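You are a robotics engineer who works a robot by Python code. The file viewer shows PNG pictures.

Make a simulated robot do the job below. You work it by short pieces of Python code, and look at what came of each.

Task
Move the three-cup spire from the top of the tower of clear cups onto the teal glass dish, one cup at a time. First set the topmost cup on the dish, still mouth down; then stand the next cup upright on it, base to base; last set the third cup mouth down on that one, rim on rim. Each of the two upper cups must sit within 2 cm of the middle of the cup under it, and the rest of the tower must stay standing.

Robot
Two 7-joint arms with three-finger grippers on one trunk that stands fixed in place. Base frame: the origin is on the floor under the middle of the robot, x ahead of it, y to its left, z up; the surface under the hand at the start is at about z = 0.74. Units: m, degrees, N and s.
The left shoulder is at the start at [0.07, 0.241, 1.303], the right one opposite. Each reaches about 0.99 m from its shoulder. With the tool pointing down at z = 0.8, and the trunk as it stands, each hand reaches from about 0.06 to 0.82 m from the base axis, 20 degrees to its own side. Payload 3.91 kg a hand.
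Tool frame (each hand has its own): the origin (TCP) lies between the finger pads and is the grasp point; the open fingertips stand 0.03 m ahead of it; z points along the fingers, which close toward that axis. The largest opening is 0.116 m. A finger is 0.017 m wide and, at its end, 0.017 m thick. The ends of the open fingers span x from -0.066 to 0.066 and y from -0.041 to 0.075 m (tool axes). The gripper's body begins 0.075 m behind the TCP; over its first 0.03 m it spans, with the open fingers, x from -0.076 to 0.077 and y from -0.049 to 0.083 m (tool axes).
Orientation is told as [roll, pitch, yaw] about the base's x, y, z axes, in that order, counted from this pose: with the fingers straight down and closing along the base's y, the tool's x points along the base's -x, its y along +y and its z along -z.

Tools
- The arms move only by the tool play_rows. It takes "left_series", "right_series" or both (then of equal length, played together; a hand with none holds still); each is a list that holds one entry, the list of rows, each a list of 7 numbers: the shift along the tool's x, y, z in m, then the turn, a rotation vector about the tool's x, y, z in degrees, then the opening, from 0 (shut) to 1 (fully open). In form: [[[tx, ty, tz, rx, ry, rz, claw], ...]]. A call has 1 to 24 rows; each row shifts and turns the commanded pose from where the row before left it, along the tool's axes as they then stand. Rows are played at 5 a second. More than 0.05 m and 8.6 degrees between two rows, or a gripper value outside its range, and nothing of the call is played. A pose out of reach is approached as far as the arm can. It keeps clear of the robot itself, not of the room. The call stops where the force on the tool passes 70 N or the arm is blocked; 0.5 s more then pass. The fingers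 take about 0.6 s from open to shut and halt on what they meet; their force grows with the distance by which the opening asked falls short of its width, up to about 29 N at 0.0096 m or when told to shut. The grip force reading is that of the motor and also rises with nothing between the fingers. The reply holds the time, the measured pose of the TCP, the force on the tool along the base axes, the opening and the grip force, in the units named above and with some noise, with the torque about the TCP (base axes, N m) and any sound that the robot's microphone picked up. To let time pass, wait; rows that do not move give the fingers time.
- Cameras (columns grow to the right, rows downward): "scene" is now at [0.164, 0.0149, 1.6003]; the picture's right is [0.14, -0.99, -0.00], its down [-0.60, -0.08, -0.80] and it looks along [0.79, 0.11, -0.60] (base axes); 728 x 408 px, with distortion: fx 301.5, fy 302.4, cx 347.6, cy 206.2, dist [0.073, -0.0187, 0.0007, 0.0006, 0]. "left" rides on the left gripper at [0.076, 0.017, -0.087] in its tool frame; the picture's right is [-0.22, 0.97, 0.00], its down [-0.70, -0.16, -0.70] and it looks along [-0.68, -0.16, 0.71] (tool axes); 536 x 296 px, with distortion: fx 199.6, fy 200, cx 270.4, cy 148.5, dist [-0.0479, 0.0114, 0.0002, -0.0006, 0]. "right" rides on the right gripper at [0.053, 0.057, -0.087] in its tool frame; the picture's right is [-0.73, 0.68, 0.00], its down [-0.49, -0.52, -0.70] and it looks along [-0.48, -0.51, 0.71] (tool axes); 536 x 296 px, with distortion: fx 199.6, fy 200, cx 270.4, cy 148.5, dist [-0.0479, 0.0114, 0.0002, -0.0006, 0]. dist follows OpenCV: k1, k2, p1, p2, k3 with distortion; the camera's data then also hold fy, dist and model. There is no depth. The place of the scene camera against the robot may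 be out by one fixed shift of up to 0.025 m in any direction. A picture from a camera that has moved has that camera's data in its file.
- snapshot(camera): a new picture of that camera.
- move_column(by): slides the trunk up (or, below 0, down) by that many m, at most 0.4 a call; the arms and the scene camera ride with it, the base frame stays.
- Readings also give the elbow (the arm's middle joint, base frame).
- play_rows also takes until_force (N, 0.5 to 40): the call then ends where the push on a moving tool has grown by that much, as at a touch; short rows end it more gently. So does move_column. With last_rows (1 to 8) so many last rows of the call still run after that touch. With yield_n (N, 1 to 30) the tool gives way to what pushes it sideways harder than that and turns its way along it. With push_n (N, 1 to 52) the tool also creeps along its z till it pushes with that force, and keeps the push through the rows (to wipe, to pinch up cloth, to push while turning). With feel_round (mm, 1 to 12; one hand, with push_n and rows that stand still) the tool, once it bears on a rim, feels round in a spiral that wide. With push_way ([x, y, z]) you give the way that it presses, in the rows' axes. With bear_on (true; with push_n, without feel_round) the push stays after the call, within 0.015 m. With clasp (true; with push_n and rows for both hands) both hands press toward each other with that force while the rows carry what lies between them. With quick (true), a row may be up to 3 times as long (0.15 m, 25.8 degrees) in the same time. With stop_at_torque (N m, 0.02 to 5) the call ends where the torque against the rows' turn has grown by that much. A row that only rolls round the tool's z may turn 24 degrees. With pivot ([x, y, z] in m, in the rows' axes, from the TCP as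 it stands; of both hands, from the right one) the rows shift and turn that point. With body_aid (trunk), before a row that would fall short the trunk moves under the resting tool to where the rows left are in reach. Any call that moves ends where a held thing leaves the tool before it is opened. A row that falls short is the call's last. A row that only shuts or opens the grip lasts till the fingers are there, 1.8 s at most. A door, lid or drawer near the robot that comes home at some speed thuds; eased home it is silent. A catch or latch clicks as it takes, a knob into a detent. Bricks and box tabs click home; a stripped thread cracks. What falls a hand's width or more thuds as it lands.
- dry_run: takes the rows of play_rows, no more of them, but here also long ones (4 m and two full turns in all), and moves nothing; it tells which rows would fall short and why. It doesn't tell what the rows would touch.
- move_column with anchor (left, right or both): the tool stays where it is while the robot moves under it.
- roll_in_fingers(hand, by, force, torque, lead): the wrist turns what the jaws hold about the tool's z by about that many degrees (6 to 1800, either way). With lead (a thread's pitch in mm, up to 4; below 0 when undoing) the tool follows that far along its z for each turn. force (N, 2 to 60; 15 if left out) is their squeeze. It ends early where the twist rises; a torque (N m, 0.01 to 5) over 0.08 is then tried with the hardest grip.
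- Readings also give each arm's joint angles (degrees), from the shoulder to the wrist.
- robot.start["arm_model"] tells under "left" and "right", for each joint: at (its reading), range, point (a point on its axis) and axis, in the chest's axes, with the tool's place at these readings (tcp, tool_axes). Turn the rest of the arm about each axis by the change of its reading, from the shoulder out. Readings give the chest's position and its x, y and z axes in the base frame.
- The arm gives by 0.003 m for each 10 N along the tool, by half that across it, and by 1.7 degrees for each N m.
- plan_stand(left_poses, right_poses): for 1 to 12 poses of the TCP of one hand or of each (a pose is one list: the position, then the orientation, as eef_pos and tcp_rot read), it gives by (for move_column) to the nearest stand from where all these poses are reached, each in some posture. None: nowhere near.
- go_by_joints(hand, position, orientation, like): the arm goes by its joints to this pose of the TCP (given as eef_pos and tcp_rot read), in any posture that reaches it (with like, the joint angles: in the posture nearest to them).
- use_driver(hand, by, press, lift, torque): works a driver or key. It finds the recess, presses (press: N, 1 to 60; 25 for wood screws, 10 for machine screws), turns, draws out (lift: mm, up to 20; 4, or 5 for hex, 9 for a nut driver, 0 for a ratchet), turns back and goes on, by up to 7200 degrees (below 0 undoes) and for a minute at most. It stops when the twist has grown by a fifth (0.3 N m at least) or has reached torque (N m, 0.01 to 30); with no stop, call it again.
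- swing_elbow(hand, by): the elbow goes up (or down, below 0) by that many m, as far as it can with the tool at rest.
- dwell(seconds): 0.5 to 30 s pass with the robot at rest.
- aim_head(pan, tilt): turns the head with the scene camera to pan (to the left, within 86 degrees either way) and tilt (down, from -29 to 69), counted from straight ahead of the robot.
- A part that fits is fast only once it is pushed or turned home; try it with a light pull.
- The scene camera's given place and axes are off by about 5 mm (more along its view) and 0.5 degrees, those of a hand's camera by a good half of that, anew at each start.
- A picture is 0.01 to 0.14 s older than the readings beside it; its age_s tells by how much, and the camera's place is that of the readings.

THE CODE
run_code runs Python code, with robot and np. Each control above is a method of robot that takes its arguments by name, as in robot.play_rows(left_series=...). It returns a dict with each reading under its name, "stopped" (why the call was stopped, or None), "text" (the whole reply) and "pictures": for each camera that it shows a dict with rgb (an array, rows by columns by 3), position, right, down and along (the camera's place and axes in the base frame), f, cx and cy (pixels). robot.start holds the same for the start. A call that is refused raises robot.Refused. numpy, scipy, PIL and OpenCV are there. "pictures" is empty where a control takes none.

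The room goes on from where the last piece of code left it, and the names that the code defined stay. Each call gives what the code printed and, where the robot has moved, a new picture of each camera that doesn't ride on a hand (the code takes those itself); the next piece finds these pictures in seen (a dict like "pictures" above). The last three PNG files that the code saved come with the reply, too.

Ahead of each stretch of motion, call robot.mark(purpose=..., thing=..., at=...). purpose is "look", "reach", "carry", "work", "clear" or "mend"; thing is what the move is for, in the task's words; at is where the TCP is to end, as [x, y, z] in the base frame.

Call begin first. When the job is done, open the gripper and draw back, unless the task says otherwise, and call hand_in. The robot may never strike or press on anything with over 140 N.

Request:
begin()

```text
The code runs in /workdir/runs/start0.
clock: 0.0
left_eef_pos: [0.516, 0.2932, 1.6323]
left_tcp_rot: [0.0, 0.1, 0.0]
left_contact_force: [-0.5, -0.8, 0.8]
left_moment: [0.01, 0.01, 0.02]
left_opening: 0.1158
left_gripper_force: 0.1
left_joint angles: [165.2, -8.7, -28.0, 52.2, 124.7, 161.2, 90.4]
left_elbow: [0.1928, 0.2017, 1.6513]
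right_eef_pos: [0.4799, -0.1857, 1.632]
right_tcp_rot: [-0.1, 0.1, -0.1]
right_contact_force: [-0.1, 0.1, -0.1]
right_moment: [0.0, -0.02, 0.01]
right_opening: 0.116
right_gripper_force: 0.0
right_joint angles: [170.1, 12.3, 31.7, 60.4, 94.1, 157.5, 134.0]
right_elbow: [0.1597, -0.3037, 1.6606]
trunk travel left (down, up): [-0.84, 0.0]
chest position: [0.0038, -0.0003, 1.3026]
chest axes: [[1.0, 0.0, -0.0031], [0.0, 1.0, 0.0], [0.0031, 0.0, 1.0]]
head pan, tilt: [7.8, 36.8]
at 0 s; pictures: scene
```

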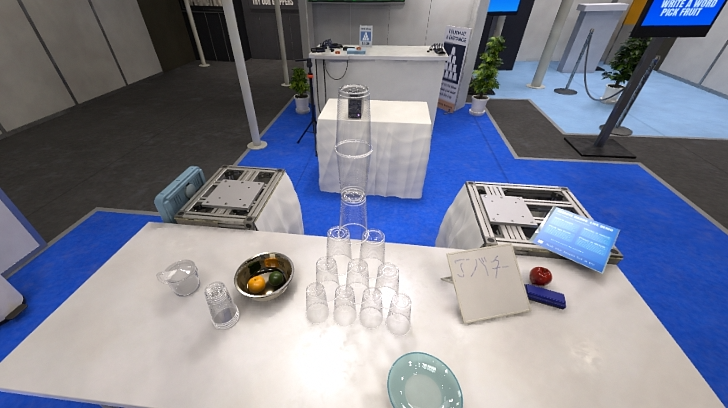

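```python
import numpy as np, cv2
from PIL import Image
print(robot.start.keys())
print(robot.start['arm_model'])
P={}
for c in ['scene','left','right']:
    r=robot.snapshot(camera=c)
    p=r['pictures'][c]; P[c]=p
    print(c,{k:v for k,v in p.items() if k!='rgb'})
Image.fromarray(P['scene']['rgb']).crop((270,60,490,408)).resize((880,1392),Image.LANCZOS).save('s.png')
Image.fromarray(P['left']['rgb']).resize((1072,592),Image.LANCZOS).save('l.png')
Image.fromarray(P['right']['rgb']).resize((1072,592),Image.LANCZOS).save('r.png')
```

```text
dict_keys(['stopped', 'text', 'clock', 'left_eef_pos', 'left_tcp_rot', 'left_contact_force', 'left_moment', 'left_opening', 'left_gripper_force', 'left_joint angles', 'left_elbow', 'right_eef_pos', 'right_tcp_rot', 'right_contact_force', 'right_moment', 'right_opening', 'right_gripper_force', 'right_joint angles', 'right_elbow', 'trunk travel left (down, up)', 'chest position', 'chest axes', 'head pan, tilt', 'pictures', 'arm_model'])
{'left': {'at': [165.21, -8.71, -27.96, 52.25, 124.71, 161.15, 90.42], 'range': [[-66.0, 170.0], [-23.0, 147.0], [-147.0, 147.0], [2.0, 144.0], [-164.0, 164.0], [-164.0, 164.0], [-172.0, 172.0]], 'point': [[0.066, 0.1651, 0.0006], [0.066, 0.2411, 0.0006], [0.0937, 0.2242, 0.1068], [0.1867, 0.2001, 0.3496], [0.2809, 0.2212, 0.4351], [0.5043, 0.2937, 0.558], [0.5046, 0.2937, 0.503]], 'axis': [[0.0, -1.0, 0.0], [-0.9676, 0.0, 0.2524], [-0.2495, 0.1513, -0.9565], [-0.42, 0.8731, 0.2477], [-0.8427, -0.2738, -0.4636], [-0.8684, 0.0063, 0.4958], [-0.005, 0.0002, 1.0]], 'slides': [False, False, False, False, False, False, False], 'tcp': [0.5054, 0.2937, 0.333], 'tool_axes': [[-1.0, -0.0001, -0.005], [-0.0001, 1.0, -0.0002], [0.005, -0.0002, -1.0]]}, 'right': {'at': [170.06, 12.35, 31.69, 60.36, 94.13, 157.48,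 134.02], 'range': [[-66.0, 170.0], [-23.0, 147.0], [-147.0, 147.0], [2.0, 144.0], [-164.0, 164.0], [-164.0, 164.0], [-172.0, 172.0]], 'point': [[0.066, -0.165, 0.0006], [0.066, -0.2409, 0.0006], [0.0844, -0.2647, 0.1075], [0.1552, -0.3034, 0.3558], [0.2493, -0.2752, 0.4393], [0.4687, -0.185, 0.5578], [0.469, -0.185, 0.5028]], 'axis': [[0.0, -1.0, 0.0], [0.9855, 0.0, -0.1696], [0.1657, -0.2138, 0.9627], [-0.4869, 0.8312, 0.2684], [0.8273, 0.3403, 0.4469], [0.6253, 0.6018, -0.4968], [0.0052, 0.0002, -1.0]], 'slides': [False, False, False, False, False, False, False], 'tcp': [0.4699, -0.1849, 0.3328], 'tool_axes': [[-1.0, 0.0, -0.0052], [0.0001, 1.0, 0.0002], [0.0052, 0.0002, -1.0]]}}
scene {'position': array([0.164 , 0.0149, 1.6003]), 'right': array([ 1.359e-01, -9.907e-01, -5.000e-04]), 'down': array([-0.5959, -0.0814, -0.7989]), 'along': array([ 0.7914,  0.1088, -0.6015]), 'f': 301.5, 'cx': 347.6, 'cy': 206.2, 'fy': 302.4, 'dist': array([ 0.073 , -0.0187,  0.0007,  0.0006,  0.    ]), 'model': 'radial', 'age_s': 0.021}
left {'position': array([0.4404, 0.3111, 1.7201]), 'right': array([ 0.2232,  0.9748, -0.0012]), 'down': array([ 0.6967, -0.1587,  0.6995]), 'along': array([ 0.6818, -0.1569, -0.7146]), 'f': 199.6, 'cx': 270.4, 'cy': 148.5, 'fy': 200.0, 'dist': array([-0.0479,  0.0114,  0.0002, -0.0006,  0.    ]), 'model': 'radial', 'age_s': 0.022}
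right {'position': array([ 0.4265, -0.1287,  1.7203]), 'right': array([ 7.323e-01,  6.810e-01, -1.000e-04]), 'down': array([ 0.487 , -0.5237,  0.699 ]), 'along': array([ 0.476 , -0.5119, -0.7152]), 'f': 199.6, 'cx': 270.4, 'cy': 148.5, 'fy': 200.0, 'dist': array([-0.0479,  0.0114,  0.0002, -0.0006,  0.    ]), 'model': 'radial', 'age_s': 0.032}
at 0 s; pictures: s.png, l.png, r.png
```

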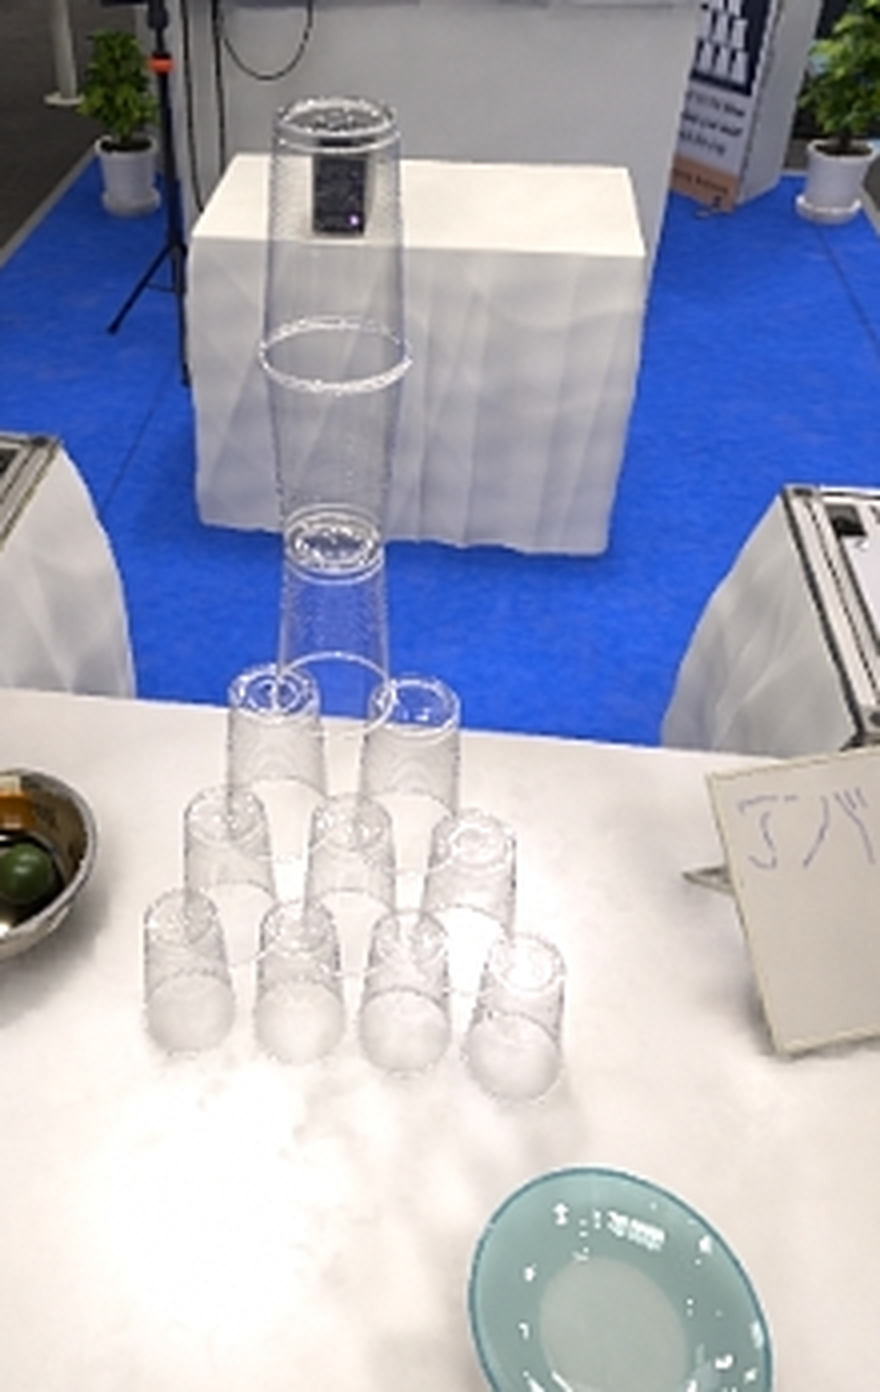

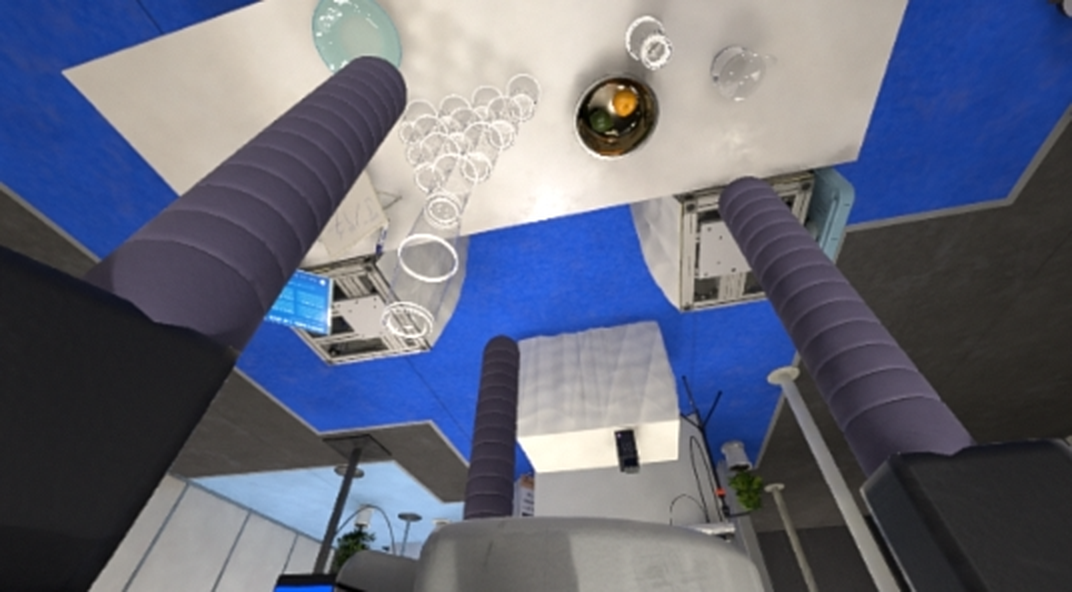

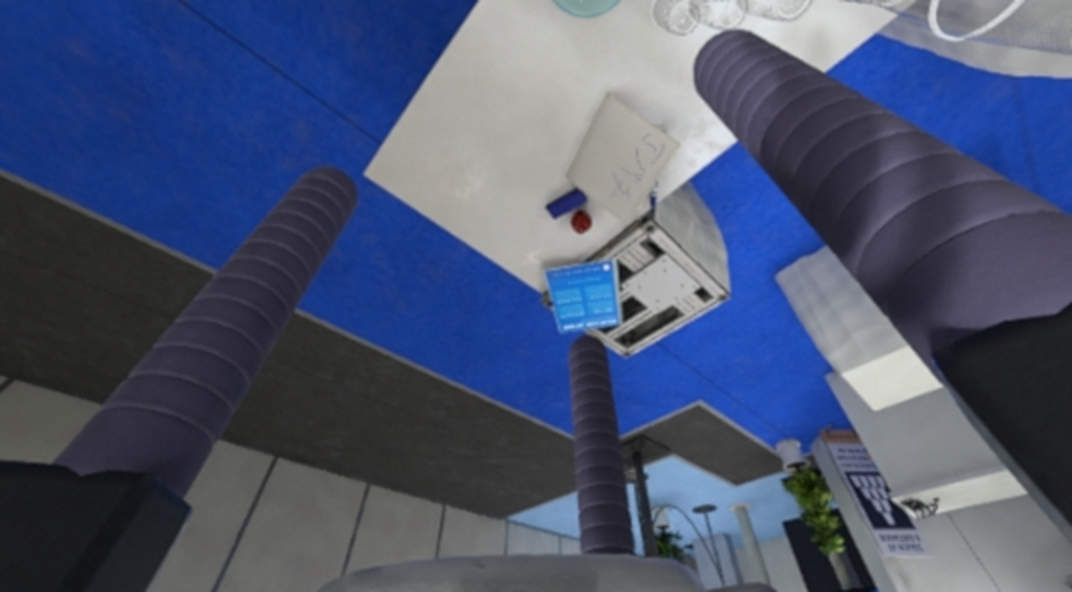

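```python
def K(p): return np.array([[p['f'],0,p['cx']],[0,p['fy'],p['cy']],[0,0,1.]])
def Rm(p): return np.array([p['right'],p['down'],p['along']])
def proj(p,X):
    X=np.atleast_2d(np.array(X,float))
    Xc=(X-p['position'])@Rm(p).T
    uv,_=cv2.projectPoints(Xc,np.zeros(3),np.zeros(3),K(p),np.array(p['dist'],float))
    return uv.reshape(-1,2)
def ray(p,u,v):
    n=cv2.undistortPointsIter(np.array([[[u,v]]],float),K(p),np.array(p['dist'],float),None,None,(3,100,1e-9)).ravel()
    d=np.array([n[0],n[1],1])@Rm(p); return d/np.linalg.norm(d)
def onz(p,u,v,z):
    d=ray(p,u,v); return p['position']+d*(z-p['position'][2])/d[2]
def tri(obs):
    A=np.zeros((3,3));b=np.zeros(3)
    for p,u,v in obs:
        d=ray(p,u,v);M=np.eye(3)-np.outer(d,d);A+=M;b+=M@p['position']
    X=np.linalg.solve(A,b)
    return X,[np.linalg.norm(np.cross(X-p['position'],ray(p,u,v))) for p,u,v in obs]
def avgshot(c,n=8):
    ps=[robot.snapshot(camera=c)['pictures'][c] for i in range(n)]
    p=dict(ps[-1]); p['rgb']=np.clip(np.mean([q['rgb'].astype(float) for q in ps],0)+.5,0,255).astype(np.uint8)
    return p
def crop(p,box,s,name,curves=(),grid=10):
    x0,y0,x1,y1=box
    im=cv2.resize(p['rgb'][y0:y1,x0:x1],None,fx=s,fy=s,interpolation=cv2.INTER_CUBIC).copy()
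    for c in curves:
        q=(np.array(c)-[x0,y0]+.5)*s-.5
        for a in q:
            if np.all(np.abs(a)<1e4): cv2.circle(im,(int(round(a[0])),int(round(a[1]))),1,(255,0,0),-1)
    if grid:
        for x in range((x0//grid+1)*grid,x1,grid):
            X=int((x-x0+.5)*s); cv2.line(im,(X,0),(X,8),(255,0,0),1); cv2.putText(im,str(x),(X-12,20),0,.4,(255,0,0),1)
        for y in range((y0//grid+1)*grid,y1,grid):
            Y=int((y-y0+.5)*s); cv2.line(im,(0,Y),(8,Y),(255,0,0),1); cv2.putText(im,str(y),(10,Y+4),0,.4,(255,0,0),1)
    Image.fromarray(im).save(name)
S0=avgshot('scene');L0=avgshot('left');R0=avgshot('right')
print(robot.snapshot(camera='scene')['text'])
crop(S0,(310,75,400,250),8,'s.png')
crop(L0,(180,25,280,180),8,'l.png')
crop(S0,(295,215,475,408),6,'s2.png')
```

```text
taken
at 0 s; pictures: s.png, l.png, s2.png
```

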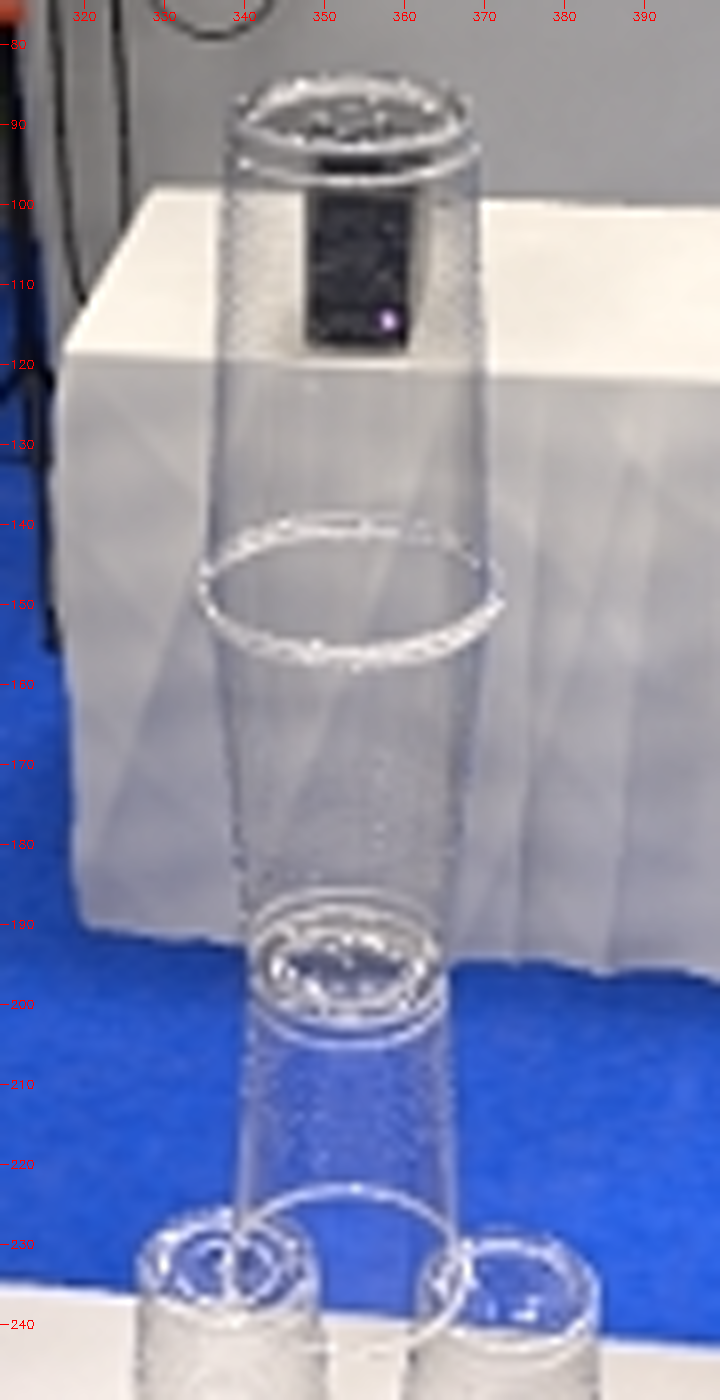

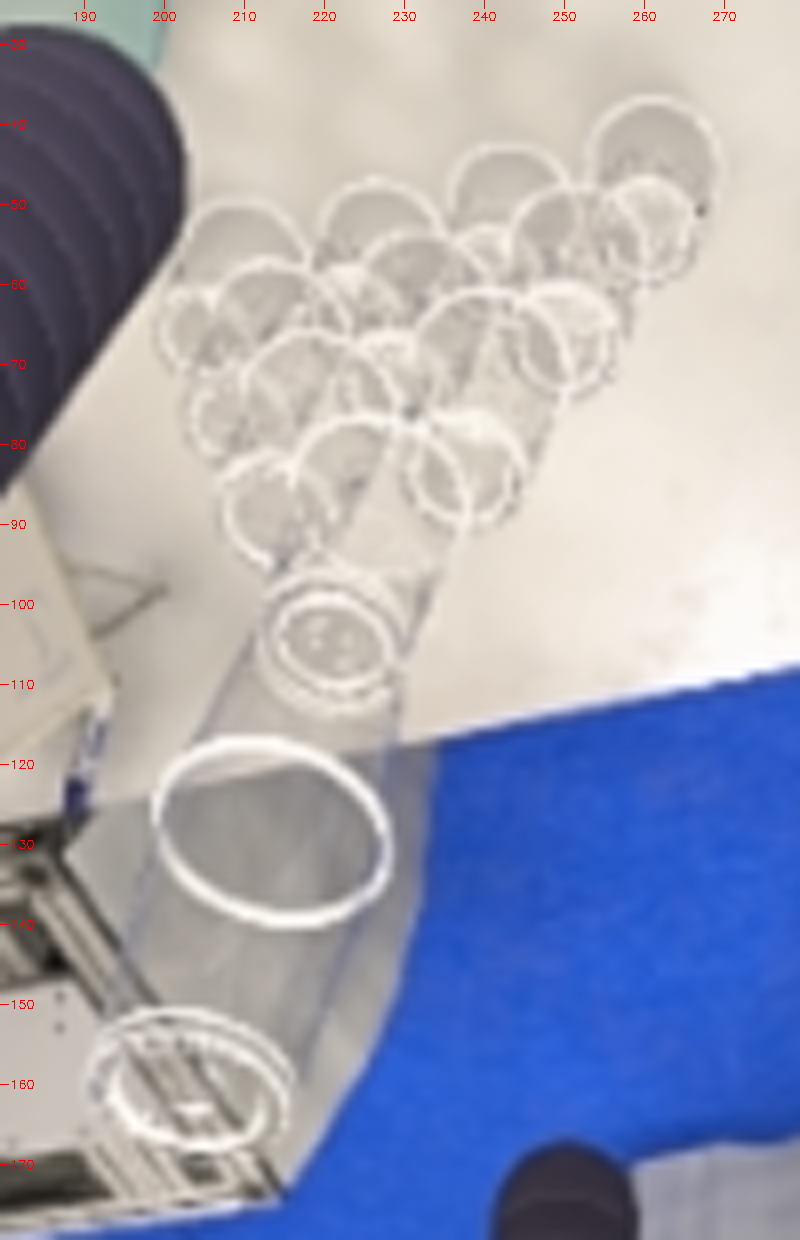

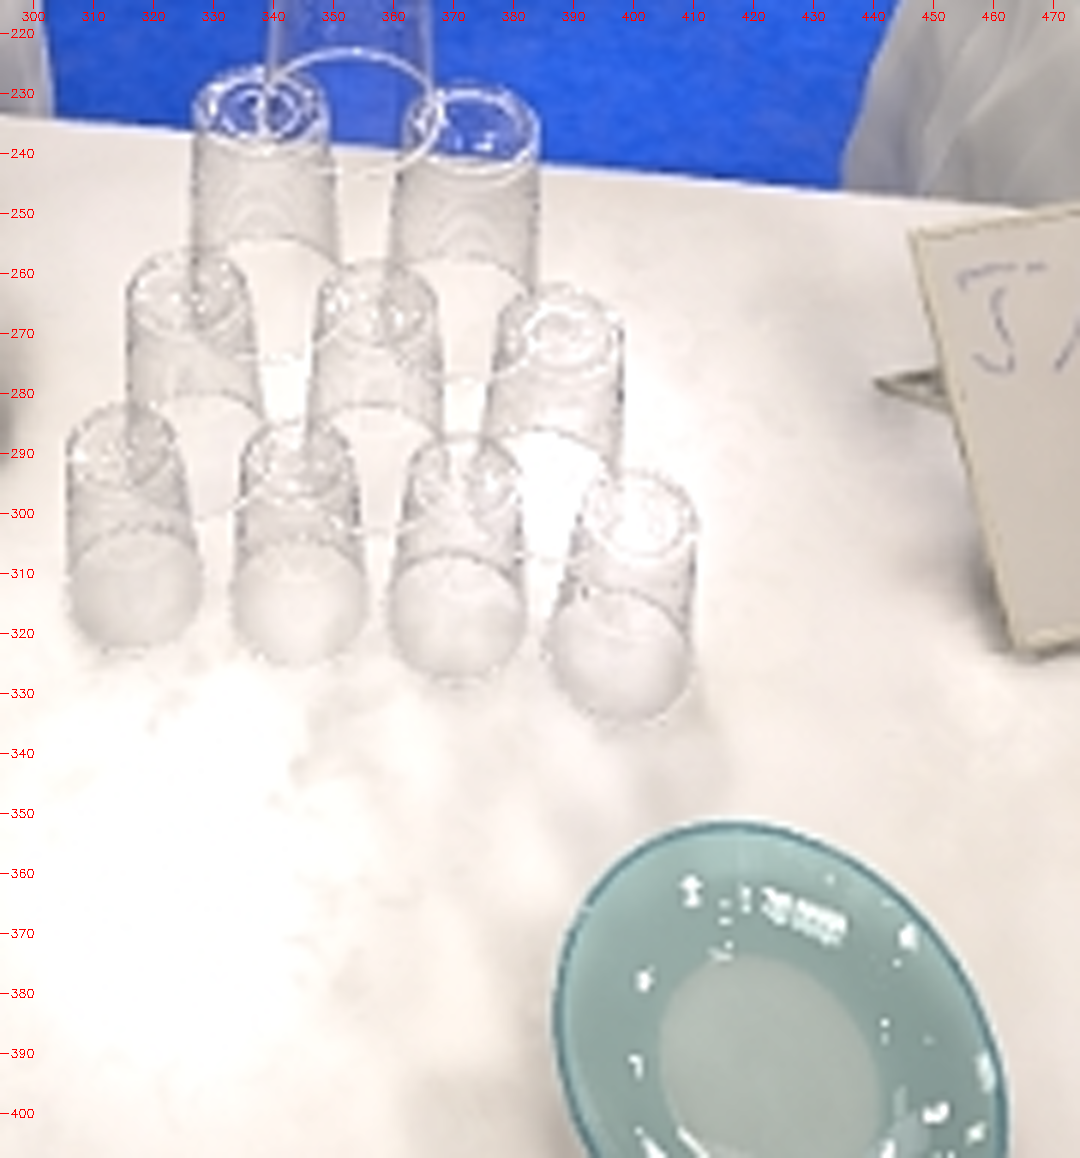

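```python
pts={'top':((353.7,88.8),(203.2,161.0)),'rim':((353.4,148),(213.5,128.3)),'bb':((353,195.2),(221,104.5)),'low':((353.5,233),(227.2,87.8)),
'c1':((317,312.5),(261,44.8)),'c2':((344.5,315),(243,50.3)),'c3':((370.7,317.5),(227,54.7)),'c4':((397.5,324),(209.3,58))}
for k,(a,b) in pts.items():
    print(k,tri([(S0,*a),(L0,*b)]), onz(S0,*a,.74) if k[0]=='c' else '',onz(L0,*b,.74) if k[0]=='c' else '')
print(onz(S0,423,394,.745))
crop(L0,(140,0,220,60),10,'l.png')
crop(R0,(260,0,536,60),5,'r.png')
```

```text
top (array([0.72938698, 0.08690308, 1.43079079]), [np.float64(0.008457117682366226), np.float64(0.008457117682366365)])  
rim (array([0.72958234, 0.08629797, 1.31471724]), [np.float64(0.00802015762178279), np.float64(0.008020157621782842)])  
bb (array([0.72998453, 0.08538774, 1.19695488]), [np.float64(0.006956328411189851), np.float64(0.006956328411189793)])  
low (array([0.7368923 , 0.08302076, 1.07514685]), [np.float64(0.005946081162255547), np.float64(0.005946081162255606)])  
c1 (array([0.72385005, 0.1970384 , 0.72987708]), [np.float64(0.005702629570403554), np.float64(0.005702629570403573)]) [0.72183963 0.19109529 0.74      ] [0.71698082 0.20249616 0.74      ]
c2 (array([0.72897447, 0.10733493, 0.72687236]), [np.float64(0.005403142768708181), np.float64(0.00540314276870823)]) [0.72480852 0.10223477 0.74      ] [0.72144939 0.11426142 0.74      ]
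c3 (array([0.73221707, 0.02387184, 0.72448402]), [np.float64(0.006777162253539671), np.float64(0.006777162253539604)]) [0.7275847  0.01886076 0.74      ] [0.72313281 0.03392371 0.74      ]
c4 (array([ 0.7246938 , -0.06373249,  0.72407006]), [np.float64(0.0034822554521505046), np.float64(0.003482255452150623)]) [ 0.71733584 -0.06487991  0.74      ] [ 0.71782861 -0.05474716  0.74      ]
[ 0.53085405 -0.12789329  0.745     ]
at 0 s; pictures: l.png, r.png
```

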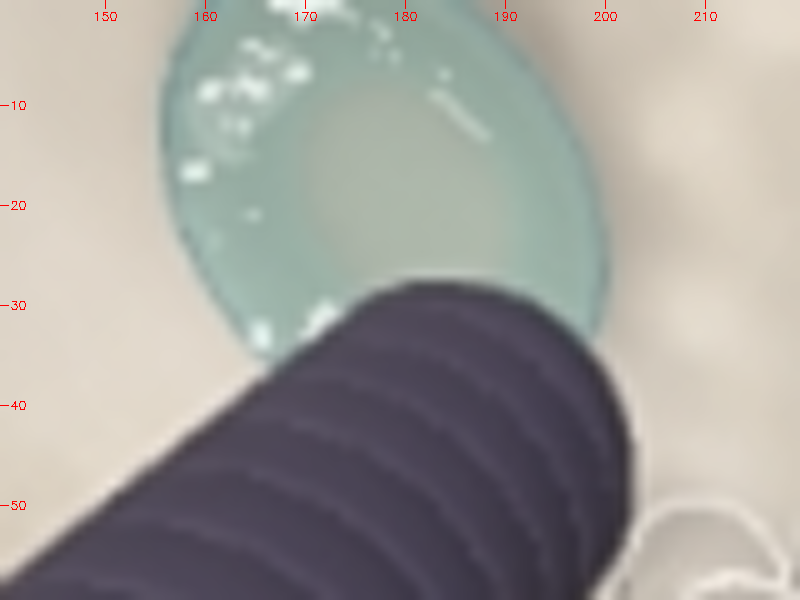

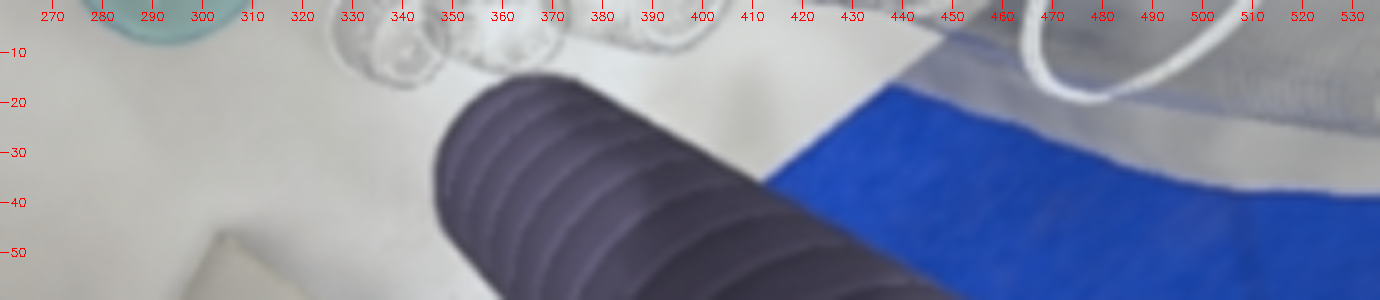

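```python
from scipy.spatial.transform import Rotation as Rot
from scipy.optimize import least_squares
AM=robot.start['arm_model']['left']
R00=np.diag([-1.,1,-1])
def Rtool(rpy): return Rot.from_euler('xyz',rpy,degrees=True).as_matrix()@R00
def rpy_of(R): return Rot.from_matrix(R@R00.T).as_euler('xyz',degrees=True)
CH=np.array(robot.start['chest position']);CA=np.array(robot.start['chest axes']).T
def fk(q,AM=AM):
    R=np.eye(3);t=np.zeros(3);pts=[]
    for i in range(7):
        a=np.array(AM['axis'][i]);a/=np.linalg.norm(a);p=np.array(AM['point'][i])
        pts.append(CH+CA@(R@p+t))
        Ri=Rot.from_rotvec(a*np.radians(q[i]-AM['at'][i])).as_matrix()
        t=t+R@(p-Ri@p);R=R@Ri
    return CH+CA@(R@np.array(AM['tcp'])+t), CA@R@np.array(AM['tool_axes']).T, np.array(pts)
q0=np.array(robot.start['left_joint angles'])
print(fk(q0))
for e in [2,5,10,15,20,25,30,40]:
    q=q0.copy();q[3]=e;_,_,pp=fk(q);print(e,np.linalg.norm(pp[5]-pp[1]))
for z in [1.38,1.40,1.42,1.43,1.44,1.46,1.48]:
    try: print(z,robot.plan_stand(left_poses=[[0.727,0.092,z,0,0,-43]])['text'])
    except Exception as e: print(z,e)
T0=np.array(robot.start['left_eef_pos']);RT0=Rtool(robot.start['left_tcp_rot'])
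cur=[]
for a in [90,210,330]:
    c=np.array([np.cos(np.radians(a)),np.sin(np.radians(a)),0])*.0665
    for z in [.03,.0215,0,-.03,-.06]:
        th=np.linspace(0,6.28,40);rr=.0085 if z<.03 else .001
        X=c+np.c_[rr*np.cos(th),rr*np.sin(th),z+0*th]
        cur.append(proj(L0,T0+X@RT0.T))
crop(L0,(0,0,536,296),3,'l.png',cur,grid=50)
```

```text
(array([0.51023935, 0.2935113 , 1.63428027]), array([[-1.00001379e+00, -7.61137402e-04,  2.54015693e-03],
       [-7.61245335e-04,  9.99999641e-01, -4.33431571e-04],
       [-2.53984645e-03, -4.34862894e-04, -1.00001400e+00]]), array([[0.06980186, 0.1648    , 1.3029954 ],
       [0.06980186, 0.2408    , 1.3029954 ],
       [0.09785035, 0.22391916, 1.40910749],
       [0.19163689, 0.19988406, 1.65161254],
       [0.28603244, 0.22099891, 1.73689383],
       [0.50969285, 0.29356383, 1.85928337],
       [0.50985754, 0.29355102, 1.80428254]]))
2 0.7610281203158765
5 0.7621216966610121
10 0.7627841769083031
15 0.7619956178986591
20 0.7597575235368075
25 0.7560741626563509
30 0.7509525610784741
40 0.7364364405896743
1.38 by: None
1.4 by: None
1.42 by: None
1.43 by: None
1.44 by: None
1.46 by: None
1.48 by: None
at 0 s; pictures: scene, l.png
```

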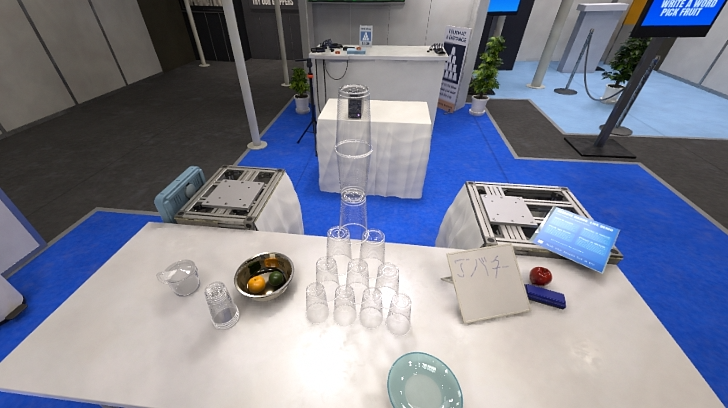

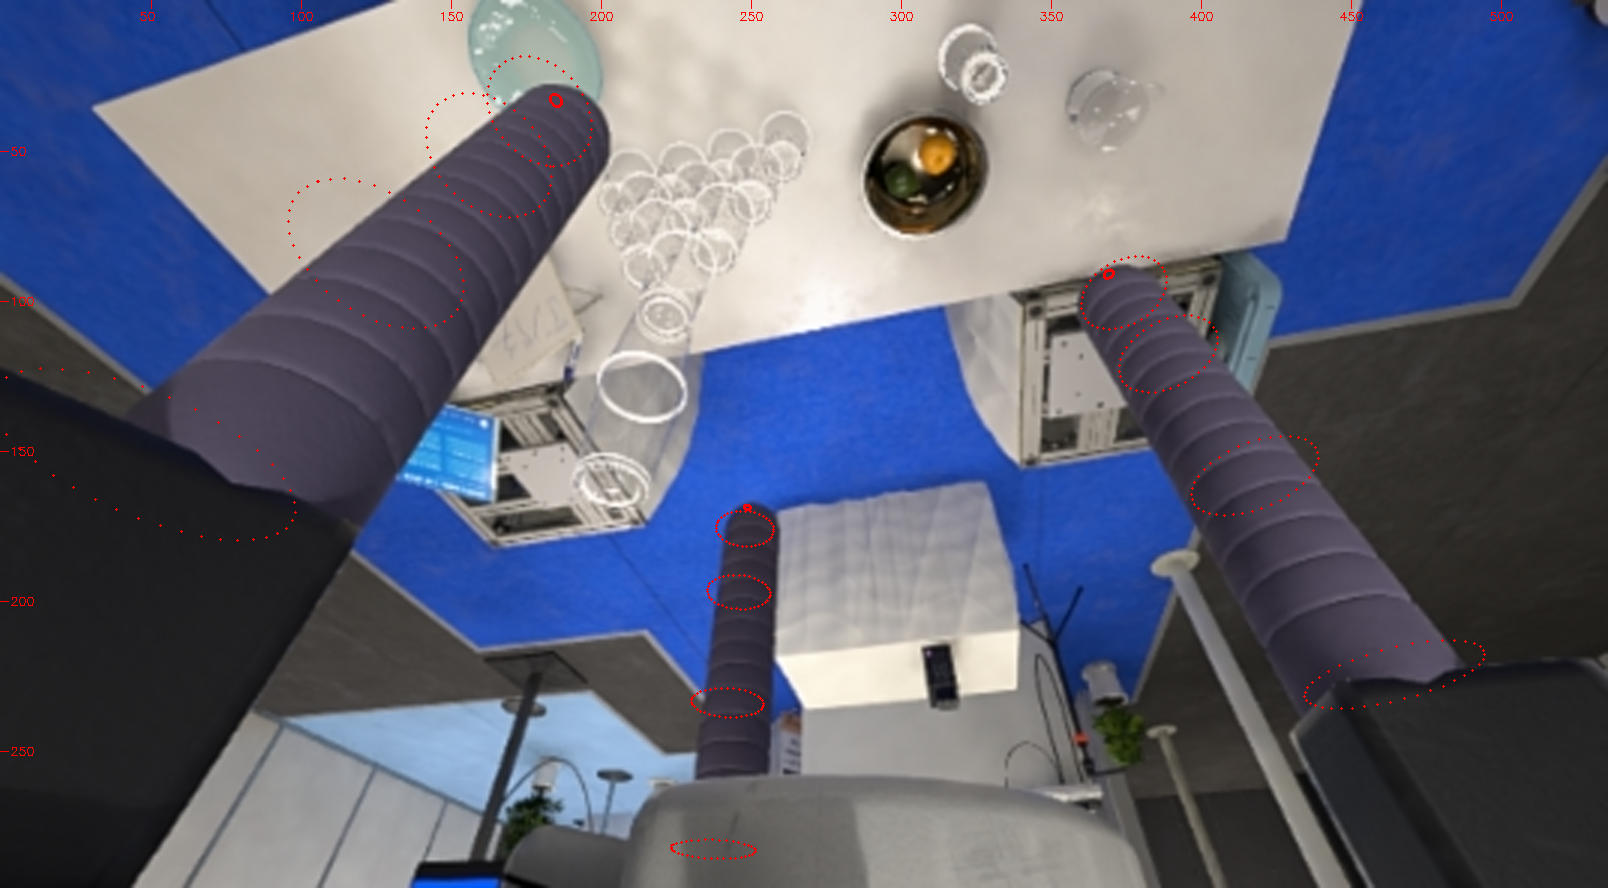

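```python
def step(p0,R0,p1,R1,g):
    return list(R0.T@(np.array(p1)-p0))+list(np.degrees(Rot.from_matrix(R0.T@R1).as_rotvec()))+[float(g)]
def dry(poses,p=None,R=None):
    p=T0 if p is None else p;R=RT0 if R is None else R
    rows=[]
    for p1,R1 in poses:
        rows.append([float(x) for x in step(p,R,p1,R1,1)]);p,R=np.array(p1),R1
    return robot.dry_run(left_series=[rows])['text']
for z in [1.2,1.3,1.34,1.36]:
    print(z,robot.plan_stand(left_poses=[[0.727,0.092,z,0,0,-43]]))
for z in [1.36,1.38,1.40,1.42,1.44,1.48]:
    print(z,dry([([0.62,0.12,z+.02],Rtool([0,0,-43])),([0.727,0.092,z],Rtool([0,0,-43]))]))
```

```text
1.2 {'stopped': None, 'text': 'by: 0.0', 'by': 0.0, 'pictures': {}}
1.3 {'stopped': None, 'text': 'by: 0.0', 'by': 0.0, 'pictures': {}}
1.34 {'stopped': None, 'text': 'by: 0.0', 'by': 0.0, 'pictures': {}}
1.36 {'stopped': None, 'text': 'by: None', 'by': None, 'pictures': {}}
1.36 every row is in reach
1.38 every row is in reach
1.4 every row is in reach
1.42 every row is in reach
1.44 every row is in reach
1.48 left hand would fall short: row 2 (row 2: the arm is stretched; short by 0.026 m and 0.0 degrees; no clear posture reaches the last pose from here; it does with the tool turned by [1.0, -30.0, 0.0] degrees about the base axes; with body_aid the robot looks for a place from which the rows are in reach)
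at 0 s; pictures: scene
```

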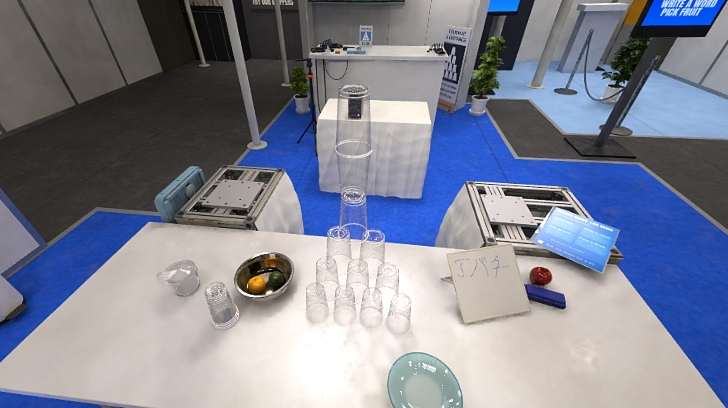

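```python
from scipy.ndimage import map_coordinates, gaussian_filter
def rays_c(p,uv):
    n=cv2.undistortPointsIter(np.array(uv,float).reshape(-1,1,2),K(p),np.array(p['dist'],float),None,None,(3,100,1e-9)).reshape(-1,2)
    d=np.c_[n,np.ones(len(n))];return d/np.linalg.norm(d,axis=1)[:,None]
cpos0=RT0.T@(L0['position']-T0); cR0=Rm(L0)@RT0
print(cpos0,cR0)
poly={2:[(150,398),(250,312),(350,231),(430,166),(500,110),(525,92),(550,85),(580,91),(602,110),(609,135),(603,165),(560,228),(500,313),(440,400),(375,497)],
0:[(1295,690),(1240,582),(1180,470),(1130,385),(1090,312),(1083,290),(1092,273),(1115,265),(1140,268),(1165,288),(1220,352),(1290,445),(1360,538),(1440,645)],
1:[(698,765),(706,690),(716,600),(724,530),(730,511),(750,504),(772,510),(778,528),(777,600),(774,690),(770,765)]}
img=L0['rgb'].astype(float)
E={}
for k,pl in poly.items():
    pl=(np.array(pl,float)+.5)/3-.5;out=[]
    for a,b in zip(pl[:-1],pl[1:]):
        L=np.linalg.norm(b-a);t=(b-a)/L;n=np.array([t[1],-t[0]])
        for s in np.arange(0,L,1.5):
            ss=np.arange(-4,4.01,.1);q=a+t*s+ss[:,None]*n
            v=np.array([map_coordinates(img[...,c],[q[:,1],q[:,0]],order=3) for c in range(3)]).T if False else cv2.remap(img.astype(np.float32),q[:,0].astype(np.float32)[None],q[:,1].astype(np.float32)[None],cv2.INTER_CUBIC)[0]
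            g=np.linalg.norm(np.gradient(gaussian_filter(v,(3,0)),axis=0),axis=1);i=np.argmax(g)
            if g[i]>2 and 5<i<75: out.append(q[i])
    E[k]=np.array(out)
def fres(x,prior=True):
    c=cpos0+x[:3];R=cR0@Rot.from_rotvec(x[3:6]).as_matrix();res=[]
    for k,e in E.items():
        a=np.radians(90+120*k);ax=np.array([np.cos(a),np.sin(a)])*(.0665+x[7])
        d=rays_c(L0,e)@R
        t=((ax-c[:2])@d[:,:2].T)/(d[:,:2]**2).sum(1);X=c+t[:,None]*d
        dist=np.linalg.norm(X[:,:2]-ax,axis=1)
        tip=np.r_[ax,.0215+x[8]];d2=np.linalg.norm(np.cross(tip-c,d),axis=1)
        dist=np.where(X[:,2]>tip[2],d2,dist)
        res.append((dist-(.0085+x[6]))/t*200)
    res=np.concatenate(res)
    if prior: res=np.r_[res,x[:3]/.003*.5,x[3:6]/np.radians(.3)*.5,x[7]/.0003,x[8]/.0005]
    return res
s=least_squares(fres,np.zeros(9),loss='soft_l1',f_scale=.4,x_scale=.001)
print(s.x[:3]*1000,np.degrees(s.x[3:6]),s.x[6:]*1000,np.median(np.abs(fres(s.x,False))))
print(np.sqrt(np.diag(np.linalg.inv(s.jac.T@s.jac)))*.3*1000)
xcal=s.x
crop(L0,(0,0,536,296),3,'l.png',list(E.values()),grid=50)
```

```text
[ 0.07575312  0.0179     -0.08766792] [[-2.23201754e-01  9.74800000e-01  8.10440881e-04]
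 [-6.95478082e-01 -1.58700000e-01 -7.00714905e-01]
 [-6.83046173e-01 -1.56900000e-01  7.13408947e-01]]
[ 4.76665888 -0.52127406 -2.54195463] [ 0.06910467  0.09063969 -0.19825664] [-0.08664648 -0.01357409  0.01214094] 0.12150514390235688
[0.1136995  0.08871584 0.24029097 0.56204081 0.47726905 0.47921096
 0.01674316 0.09073437 0.15024535]
at 0 s; pictures: l.png
```

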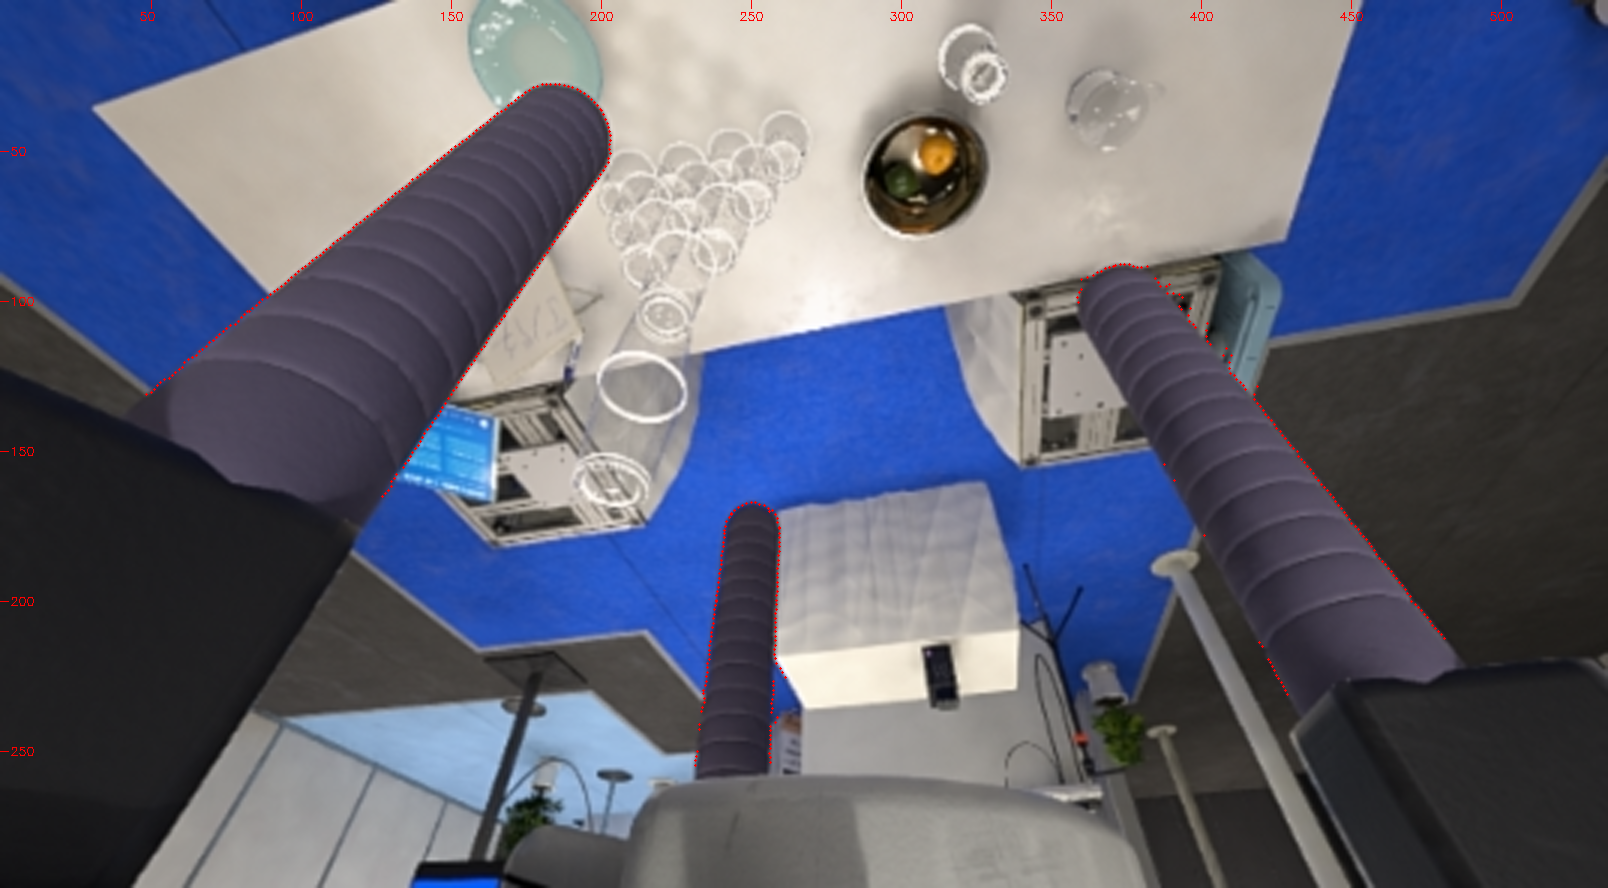

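```python
cposN=np.array([0.0760,0.0174,-0.0872])
az=np.arctan2(.2232,.9748); el=np.radians(44.45)
u=np.array([np.cos(az),np.sin(az),0]);ez=np.array([0,0,1.])
cRN=np.array([[-np.sin(az),np.cos(az),0],-u*np.cos(el)-ez*np.sin(el),-u*np.sin(el)+ez*np.cos(el)])
print(cRN)
cposC=cpos0+xcal[:3]; cRC=cR0@Rot.from_rotvec(xcal[3:6]).as_matrix()
def toolpose(p):
    R=Rm(p).T@cRN; U,_,V=np.linalg.svd(R);R=U@V
    return p['position']-R@cposN,R
def corr(p):
    T,R=toolpose(p);q=dict(p);q['position']=T+R@cposC;M=cRC@R.T
    q['right'],q['down'],q['along']=M;q['T']=T;q['R']=R;return q
L0c=corr(L0);print(L0c['T'],rpy_of(L0c['R']))
def circ(c,r,n=90,nrm=None):
    th=np.linspace(0,2*np.pi,n,endpoint=False);X=np.c_[r*np.cos(th),r*np.sin(th),0*th]
    if nrm is not None: X[:,2]=-(X[:,0]*nrm[0]+X[:,1]*nrm[1])
    return np.array(c)+X
def ridge(p,c,r,w=2.5,n=90,thr=6,nrm=None):
    g=p['rgb'].astype(np.float32).mean(2);uv=proj(p,circ(c,r,n,nrm));t=np.roll(uv,-1,0)-np.roll(uv,1,0);t/=np.linalg.norm(t,axis=1)[:,None];N=np.c_[t[:,1],-t[:,0]]
    ss=np.arange(-w,w+.01,.1);out=[]
    for a,nn in zip(uv,N):
        q=a+ss[:,None]*nn
        if q.min()<0 or q[:,0].max()>g.shape[1]-1 or q[:,1].max()>g.shape[0]-1: continue
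        v=gaussian_filter(cv2.remap(g,q[:,0].astype(np.float32)[None],q[:,1].astype(np.float32)[None],cv2.INTER_CUBIC)[0],4);i=np.argmax(v)
        if 2<i<len(ss)-3 and v[i]-max(v[:i].min(),v[i:].min())>thr: out.append(q[i])
    return np.array(out)
def fitcirc(p,uv,z):
    d=rays_c(p,uv)@Rm(p);X=p['position']+d*((z-p['position'][2])/d[:,2])[:,None]
    s=least_squares(lambda x:np.linalg.norm(X[:,:2]-x[:2],axis=1)-x[2],np.r_[X[:,:2].mean(0),.035],loss='soft_l1',f_scale=.0005)
    return s.x,np.median(np.abs(s.fun)),len(uv)
H=.117
for k,n in [('top',6),('rim',5),('bb',4),('low',3),('c1',0),('c2',0),('c3',0),('c4',0)]:
    print(k,onz(L0c,*pts[k][1],.74+n*H).round(4),onz(S0,*pts[k][0],.74+n*H).round(4))
for p,uv in [(L0c,pts['rim'][1]),(S0,pts['rim'][0])]:
    c=onz(p,*uv,1.325);e=ridge(p,c,.037);print(fitcirc(p,e,1.325))
print(onz(L0c,181,20,.745))
for yaw in [-60,-70]:
  Rg=Rtool([0,0,yaw])
  print(dry([([0.62,0.167,1.43],Rg),([0.73,0.092,1.405],Rg),([0.73,0.092,1.425],Rg),([0.6,0.05,1.42],Rg),([0.53,-.12,1.1],Rg),([0.53,-.12,.82],Rg)]))
```

```text
[[-0.22319405  0.97477403  0.        ]
 [-0.69585398 -0.15932972 -0.70028657]
 [-0.68262116 -0.1562998   0.71386184]]
[0.51629136 0.29362288 1.63282084] [-0.0515214   0.07155383  0.0009692 ]
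top [0.7089 0.1015 1.442 ] [0.7144 0.0796 1.442 ]
rim [0.7138 0.0971 1.325 ] [0.7221 0.0797 1.325 ]
bb [0.7164 0.0942 1.208 ] [0.7229 0.0793 1.208 ]
low [0.723  0.0917 1.091 ] [0.7256 0.0772 1.091 ]
c1 [0.7151 0.2014 0.74  ] [0.7218 0.1911 0.74  ]
c2 [0.7193 0.1129 0.74  ] [0.7248 0.1022 0.74  ]
c3 [0.7207 0.0322 0.74  ] [0.7276 0.0189 0.74  ]
c4 [ 0.7151 -0.0567  0.74  ] [ 0.7173 -0.0649  0.74  ]
(array([0.71582626, 0.09638022, 0.03630724]), np.float64(0.0002487234807948095), 90)
(array([0.72137684, 0.07972652, 0.03628797]), np.float64(0.0010526076256626438), 85)
[ 0.53603578 -0.10506574  0.745     ]
every row is in reach
every row is in reach
at 0 s; pictures: scene
```

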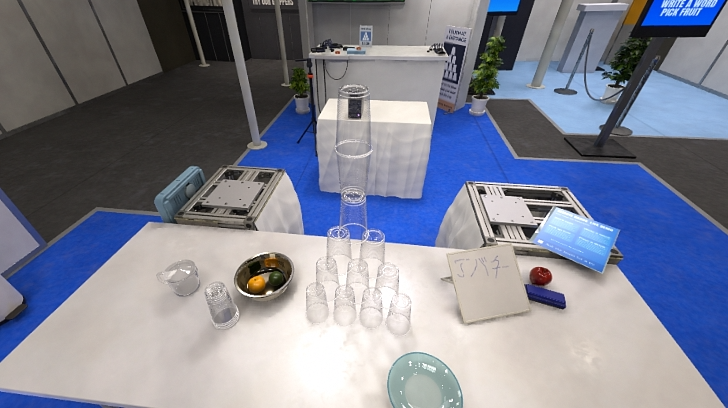

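```python
from scipy.spatial.transform import Slerp
cmd={'p':np.array([0.5161,0.2934,1.6325]),'R':Rtool([0,0.05,0]),'g':1.0}
def bez(ctrl,n=400):
    from scipy.special import comb
    c=np.array(ctrl,float);m=len(c)-1;t=np.linspace(0,1,n)[:,None]
    return sum(comb(m,i)*t**i*(1-t)**(m-i)*c[i] for i in range(m+1))
def blend(way,rad):
    way=[np.array(w,float) for w in way];out=[way[0][None]]
    for i in range(1,len(way)-1):
        a,b,c=way[i-1:i+2];r=rad[i-1] if hasattr(rad,'__len__') else rad
        la,lc=np.linalg.norm(a-b),np.linalg.norm(c-b)
        out.append(bez([b+(a-b)*min(r/la,.5),b,b+(c-b)*min(r/lc,.5)],40))
    out.append(way[-1][None]);return np.vstack(out)
def plan(way,R1=None,g=None,n=12,rad=.05,rwin=(0,1),gwin=(0,1),lin=False):
    path=blend([cmd['p']]+list(way),rad);sl=np.r_[0,np.cumsum(np.linalg.norm(np.diff(path,axis=0),axis=1))]
    R1=cmd['R'] if R1 is None else R1;g=cmd['g'] if g is None else g
    sp=Slerp([0,1],Rot.from_matrix([cmd['R'],R1]));poses=[]
    for i in range(1,n+1):
        t=i/n;s=t if lin else (1-np.cos(np.pi*t))/2
        p=np.array([np.interp(s*sl[-1],sl,path[:,k]) for k in range(3)])
        w=lambda win:float(np.clip((s-win[0])/(win[1]-win[0]),0,1))
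        poses.append((p,sp(w(rwin)).as_matrix(),cmd['g']+(g-cmd['g'])*w(gwin)))
    return poses
def torows(poses):
    p,R=cmd['p'],cmd['R'];rows=[]
    for p1,R1,g in poses:
        rows.append([float(x) for x in step(p,R,p1,R1,g)]);p,R=p1,R1
    return rows
def show(r):
    print('stopped:',r['stopped']);print('\n'.join(l for l in r['text'].split('\n') if not l.startswith(('right_','chest axes','head'))))
def play(poses,**kw):
    global last
    r=robot.play_rows(left_series=[torows(poses)],**kw);last=r
    cmd['p'],cmd['R'],cmd['g']=poses[-1]
    if r['stopped']: cmd['p']=np.array(r['left_eef_pos'])
    show(r);return r
def lshot(n=6):
    ps=[robot.snapshot(camera='left')['pictures']['left'] for i in range(n)]
    p=dict(ps[-1]); p['rgb']=np.clip(np.mean([q['rgb'].astype(float) for q in ps[1:]],0)+.5,0,255).astype(np.uint8)
    for k in ['position','right','down','along']: p[k]=np.mean([q[k] for q in ps[1:]],0)
    p=corr(p);print('cam-derived TCP',p['T'].round(4),rpy_of(p['R']).round(2),'cmd',cmd['p'].round(4),'sd',np.std([q['position'] for q in ps],0).round(4));return p
Rg=Rtool([0,0,-60])
ps=plan([[0.56,0.21,1.48],[0.612,0.156,1.415]],Rg,n=13,rad=.1)
print(robot.dry_run(left_series=[torows(ps)])['text'])
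robot.mark(purpose='reach',thing='topmost cup of the spire',at=[0.72,0.093,1.395])
r=play(ps)
L1=lshot()
crop(L1,(0,0,536,296),3,'l.png',[proj(L1,circ([.72,.093,.74+.115*n],rr)) for n,rr in [(6,.026),(5,.037),(4,.026),(3,.037)]],grid=50)
```

```text
every row is in reach
stopped: None
clock: 3.6
left_eef_pos: [0.6096, 0.1563, 1.4143]
left_tcp_rot: [-0.1, 0.0, -59.7]
left_contact_force: [-0.3, -0.4, -0.7]
left_moment: [0.0, -0.01, 0.03]
left_opening: 0.1158
left_gripper_force: 0.3
left_joint angles: [159.0, 6.5, 20.5, 76.0, 134.4, 104.0, 105.8]
left_elbow: [0.2316, 0.2716, 1.6398]
left joints allow a turn about the tool's z of: [280.0, -90.0]
trunk travel left (down, up): [-0.84, 0.0]
chest position: [0.0043, 0.0013, 1.3031]
cam-derived TCP [0.6105 0.1565 1.4165] [ -0.11   0.06 -59.78] cmd [0.612 0.156 1.415] sd [0. 0. 0.]
at 4 s; pictures: scene, l.png
```

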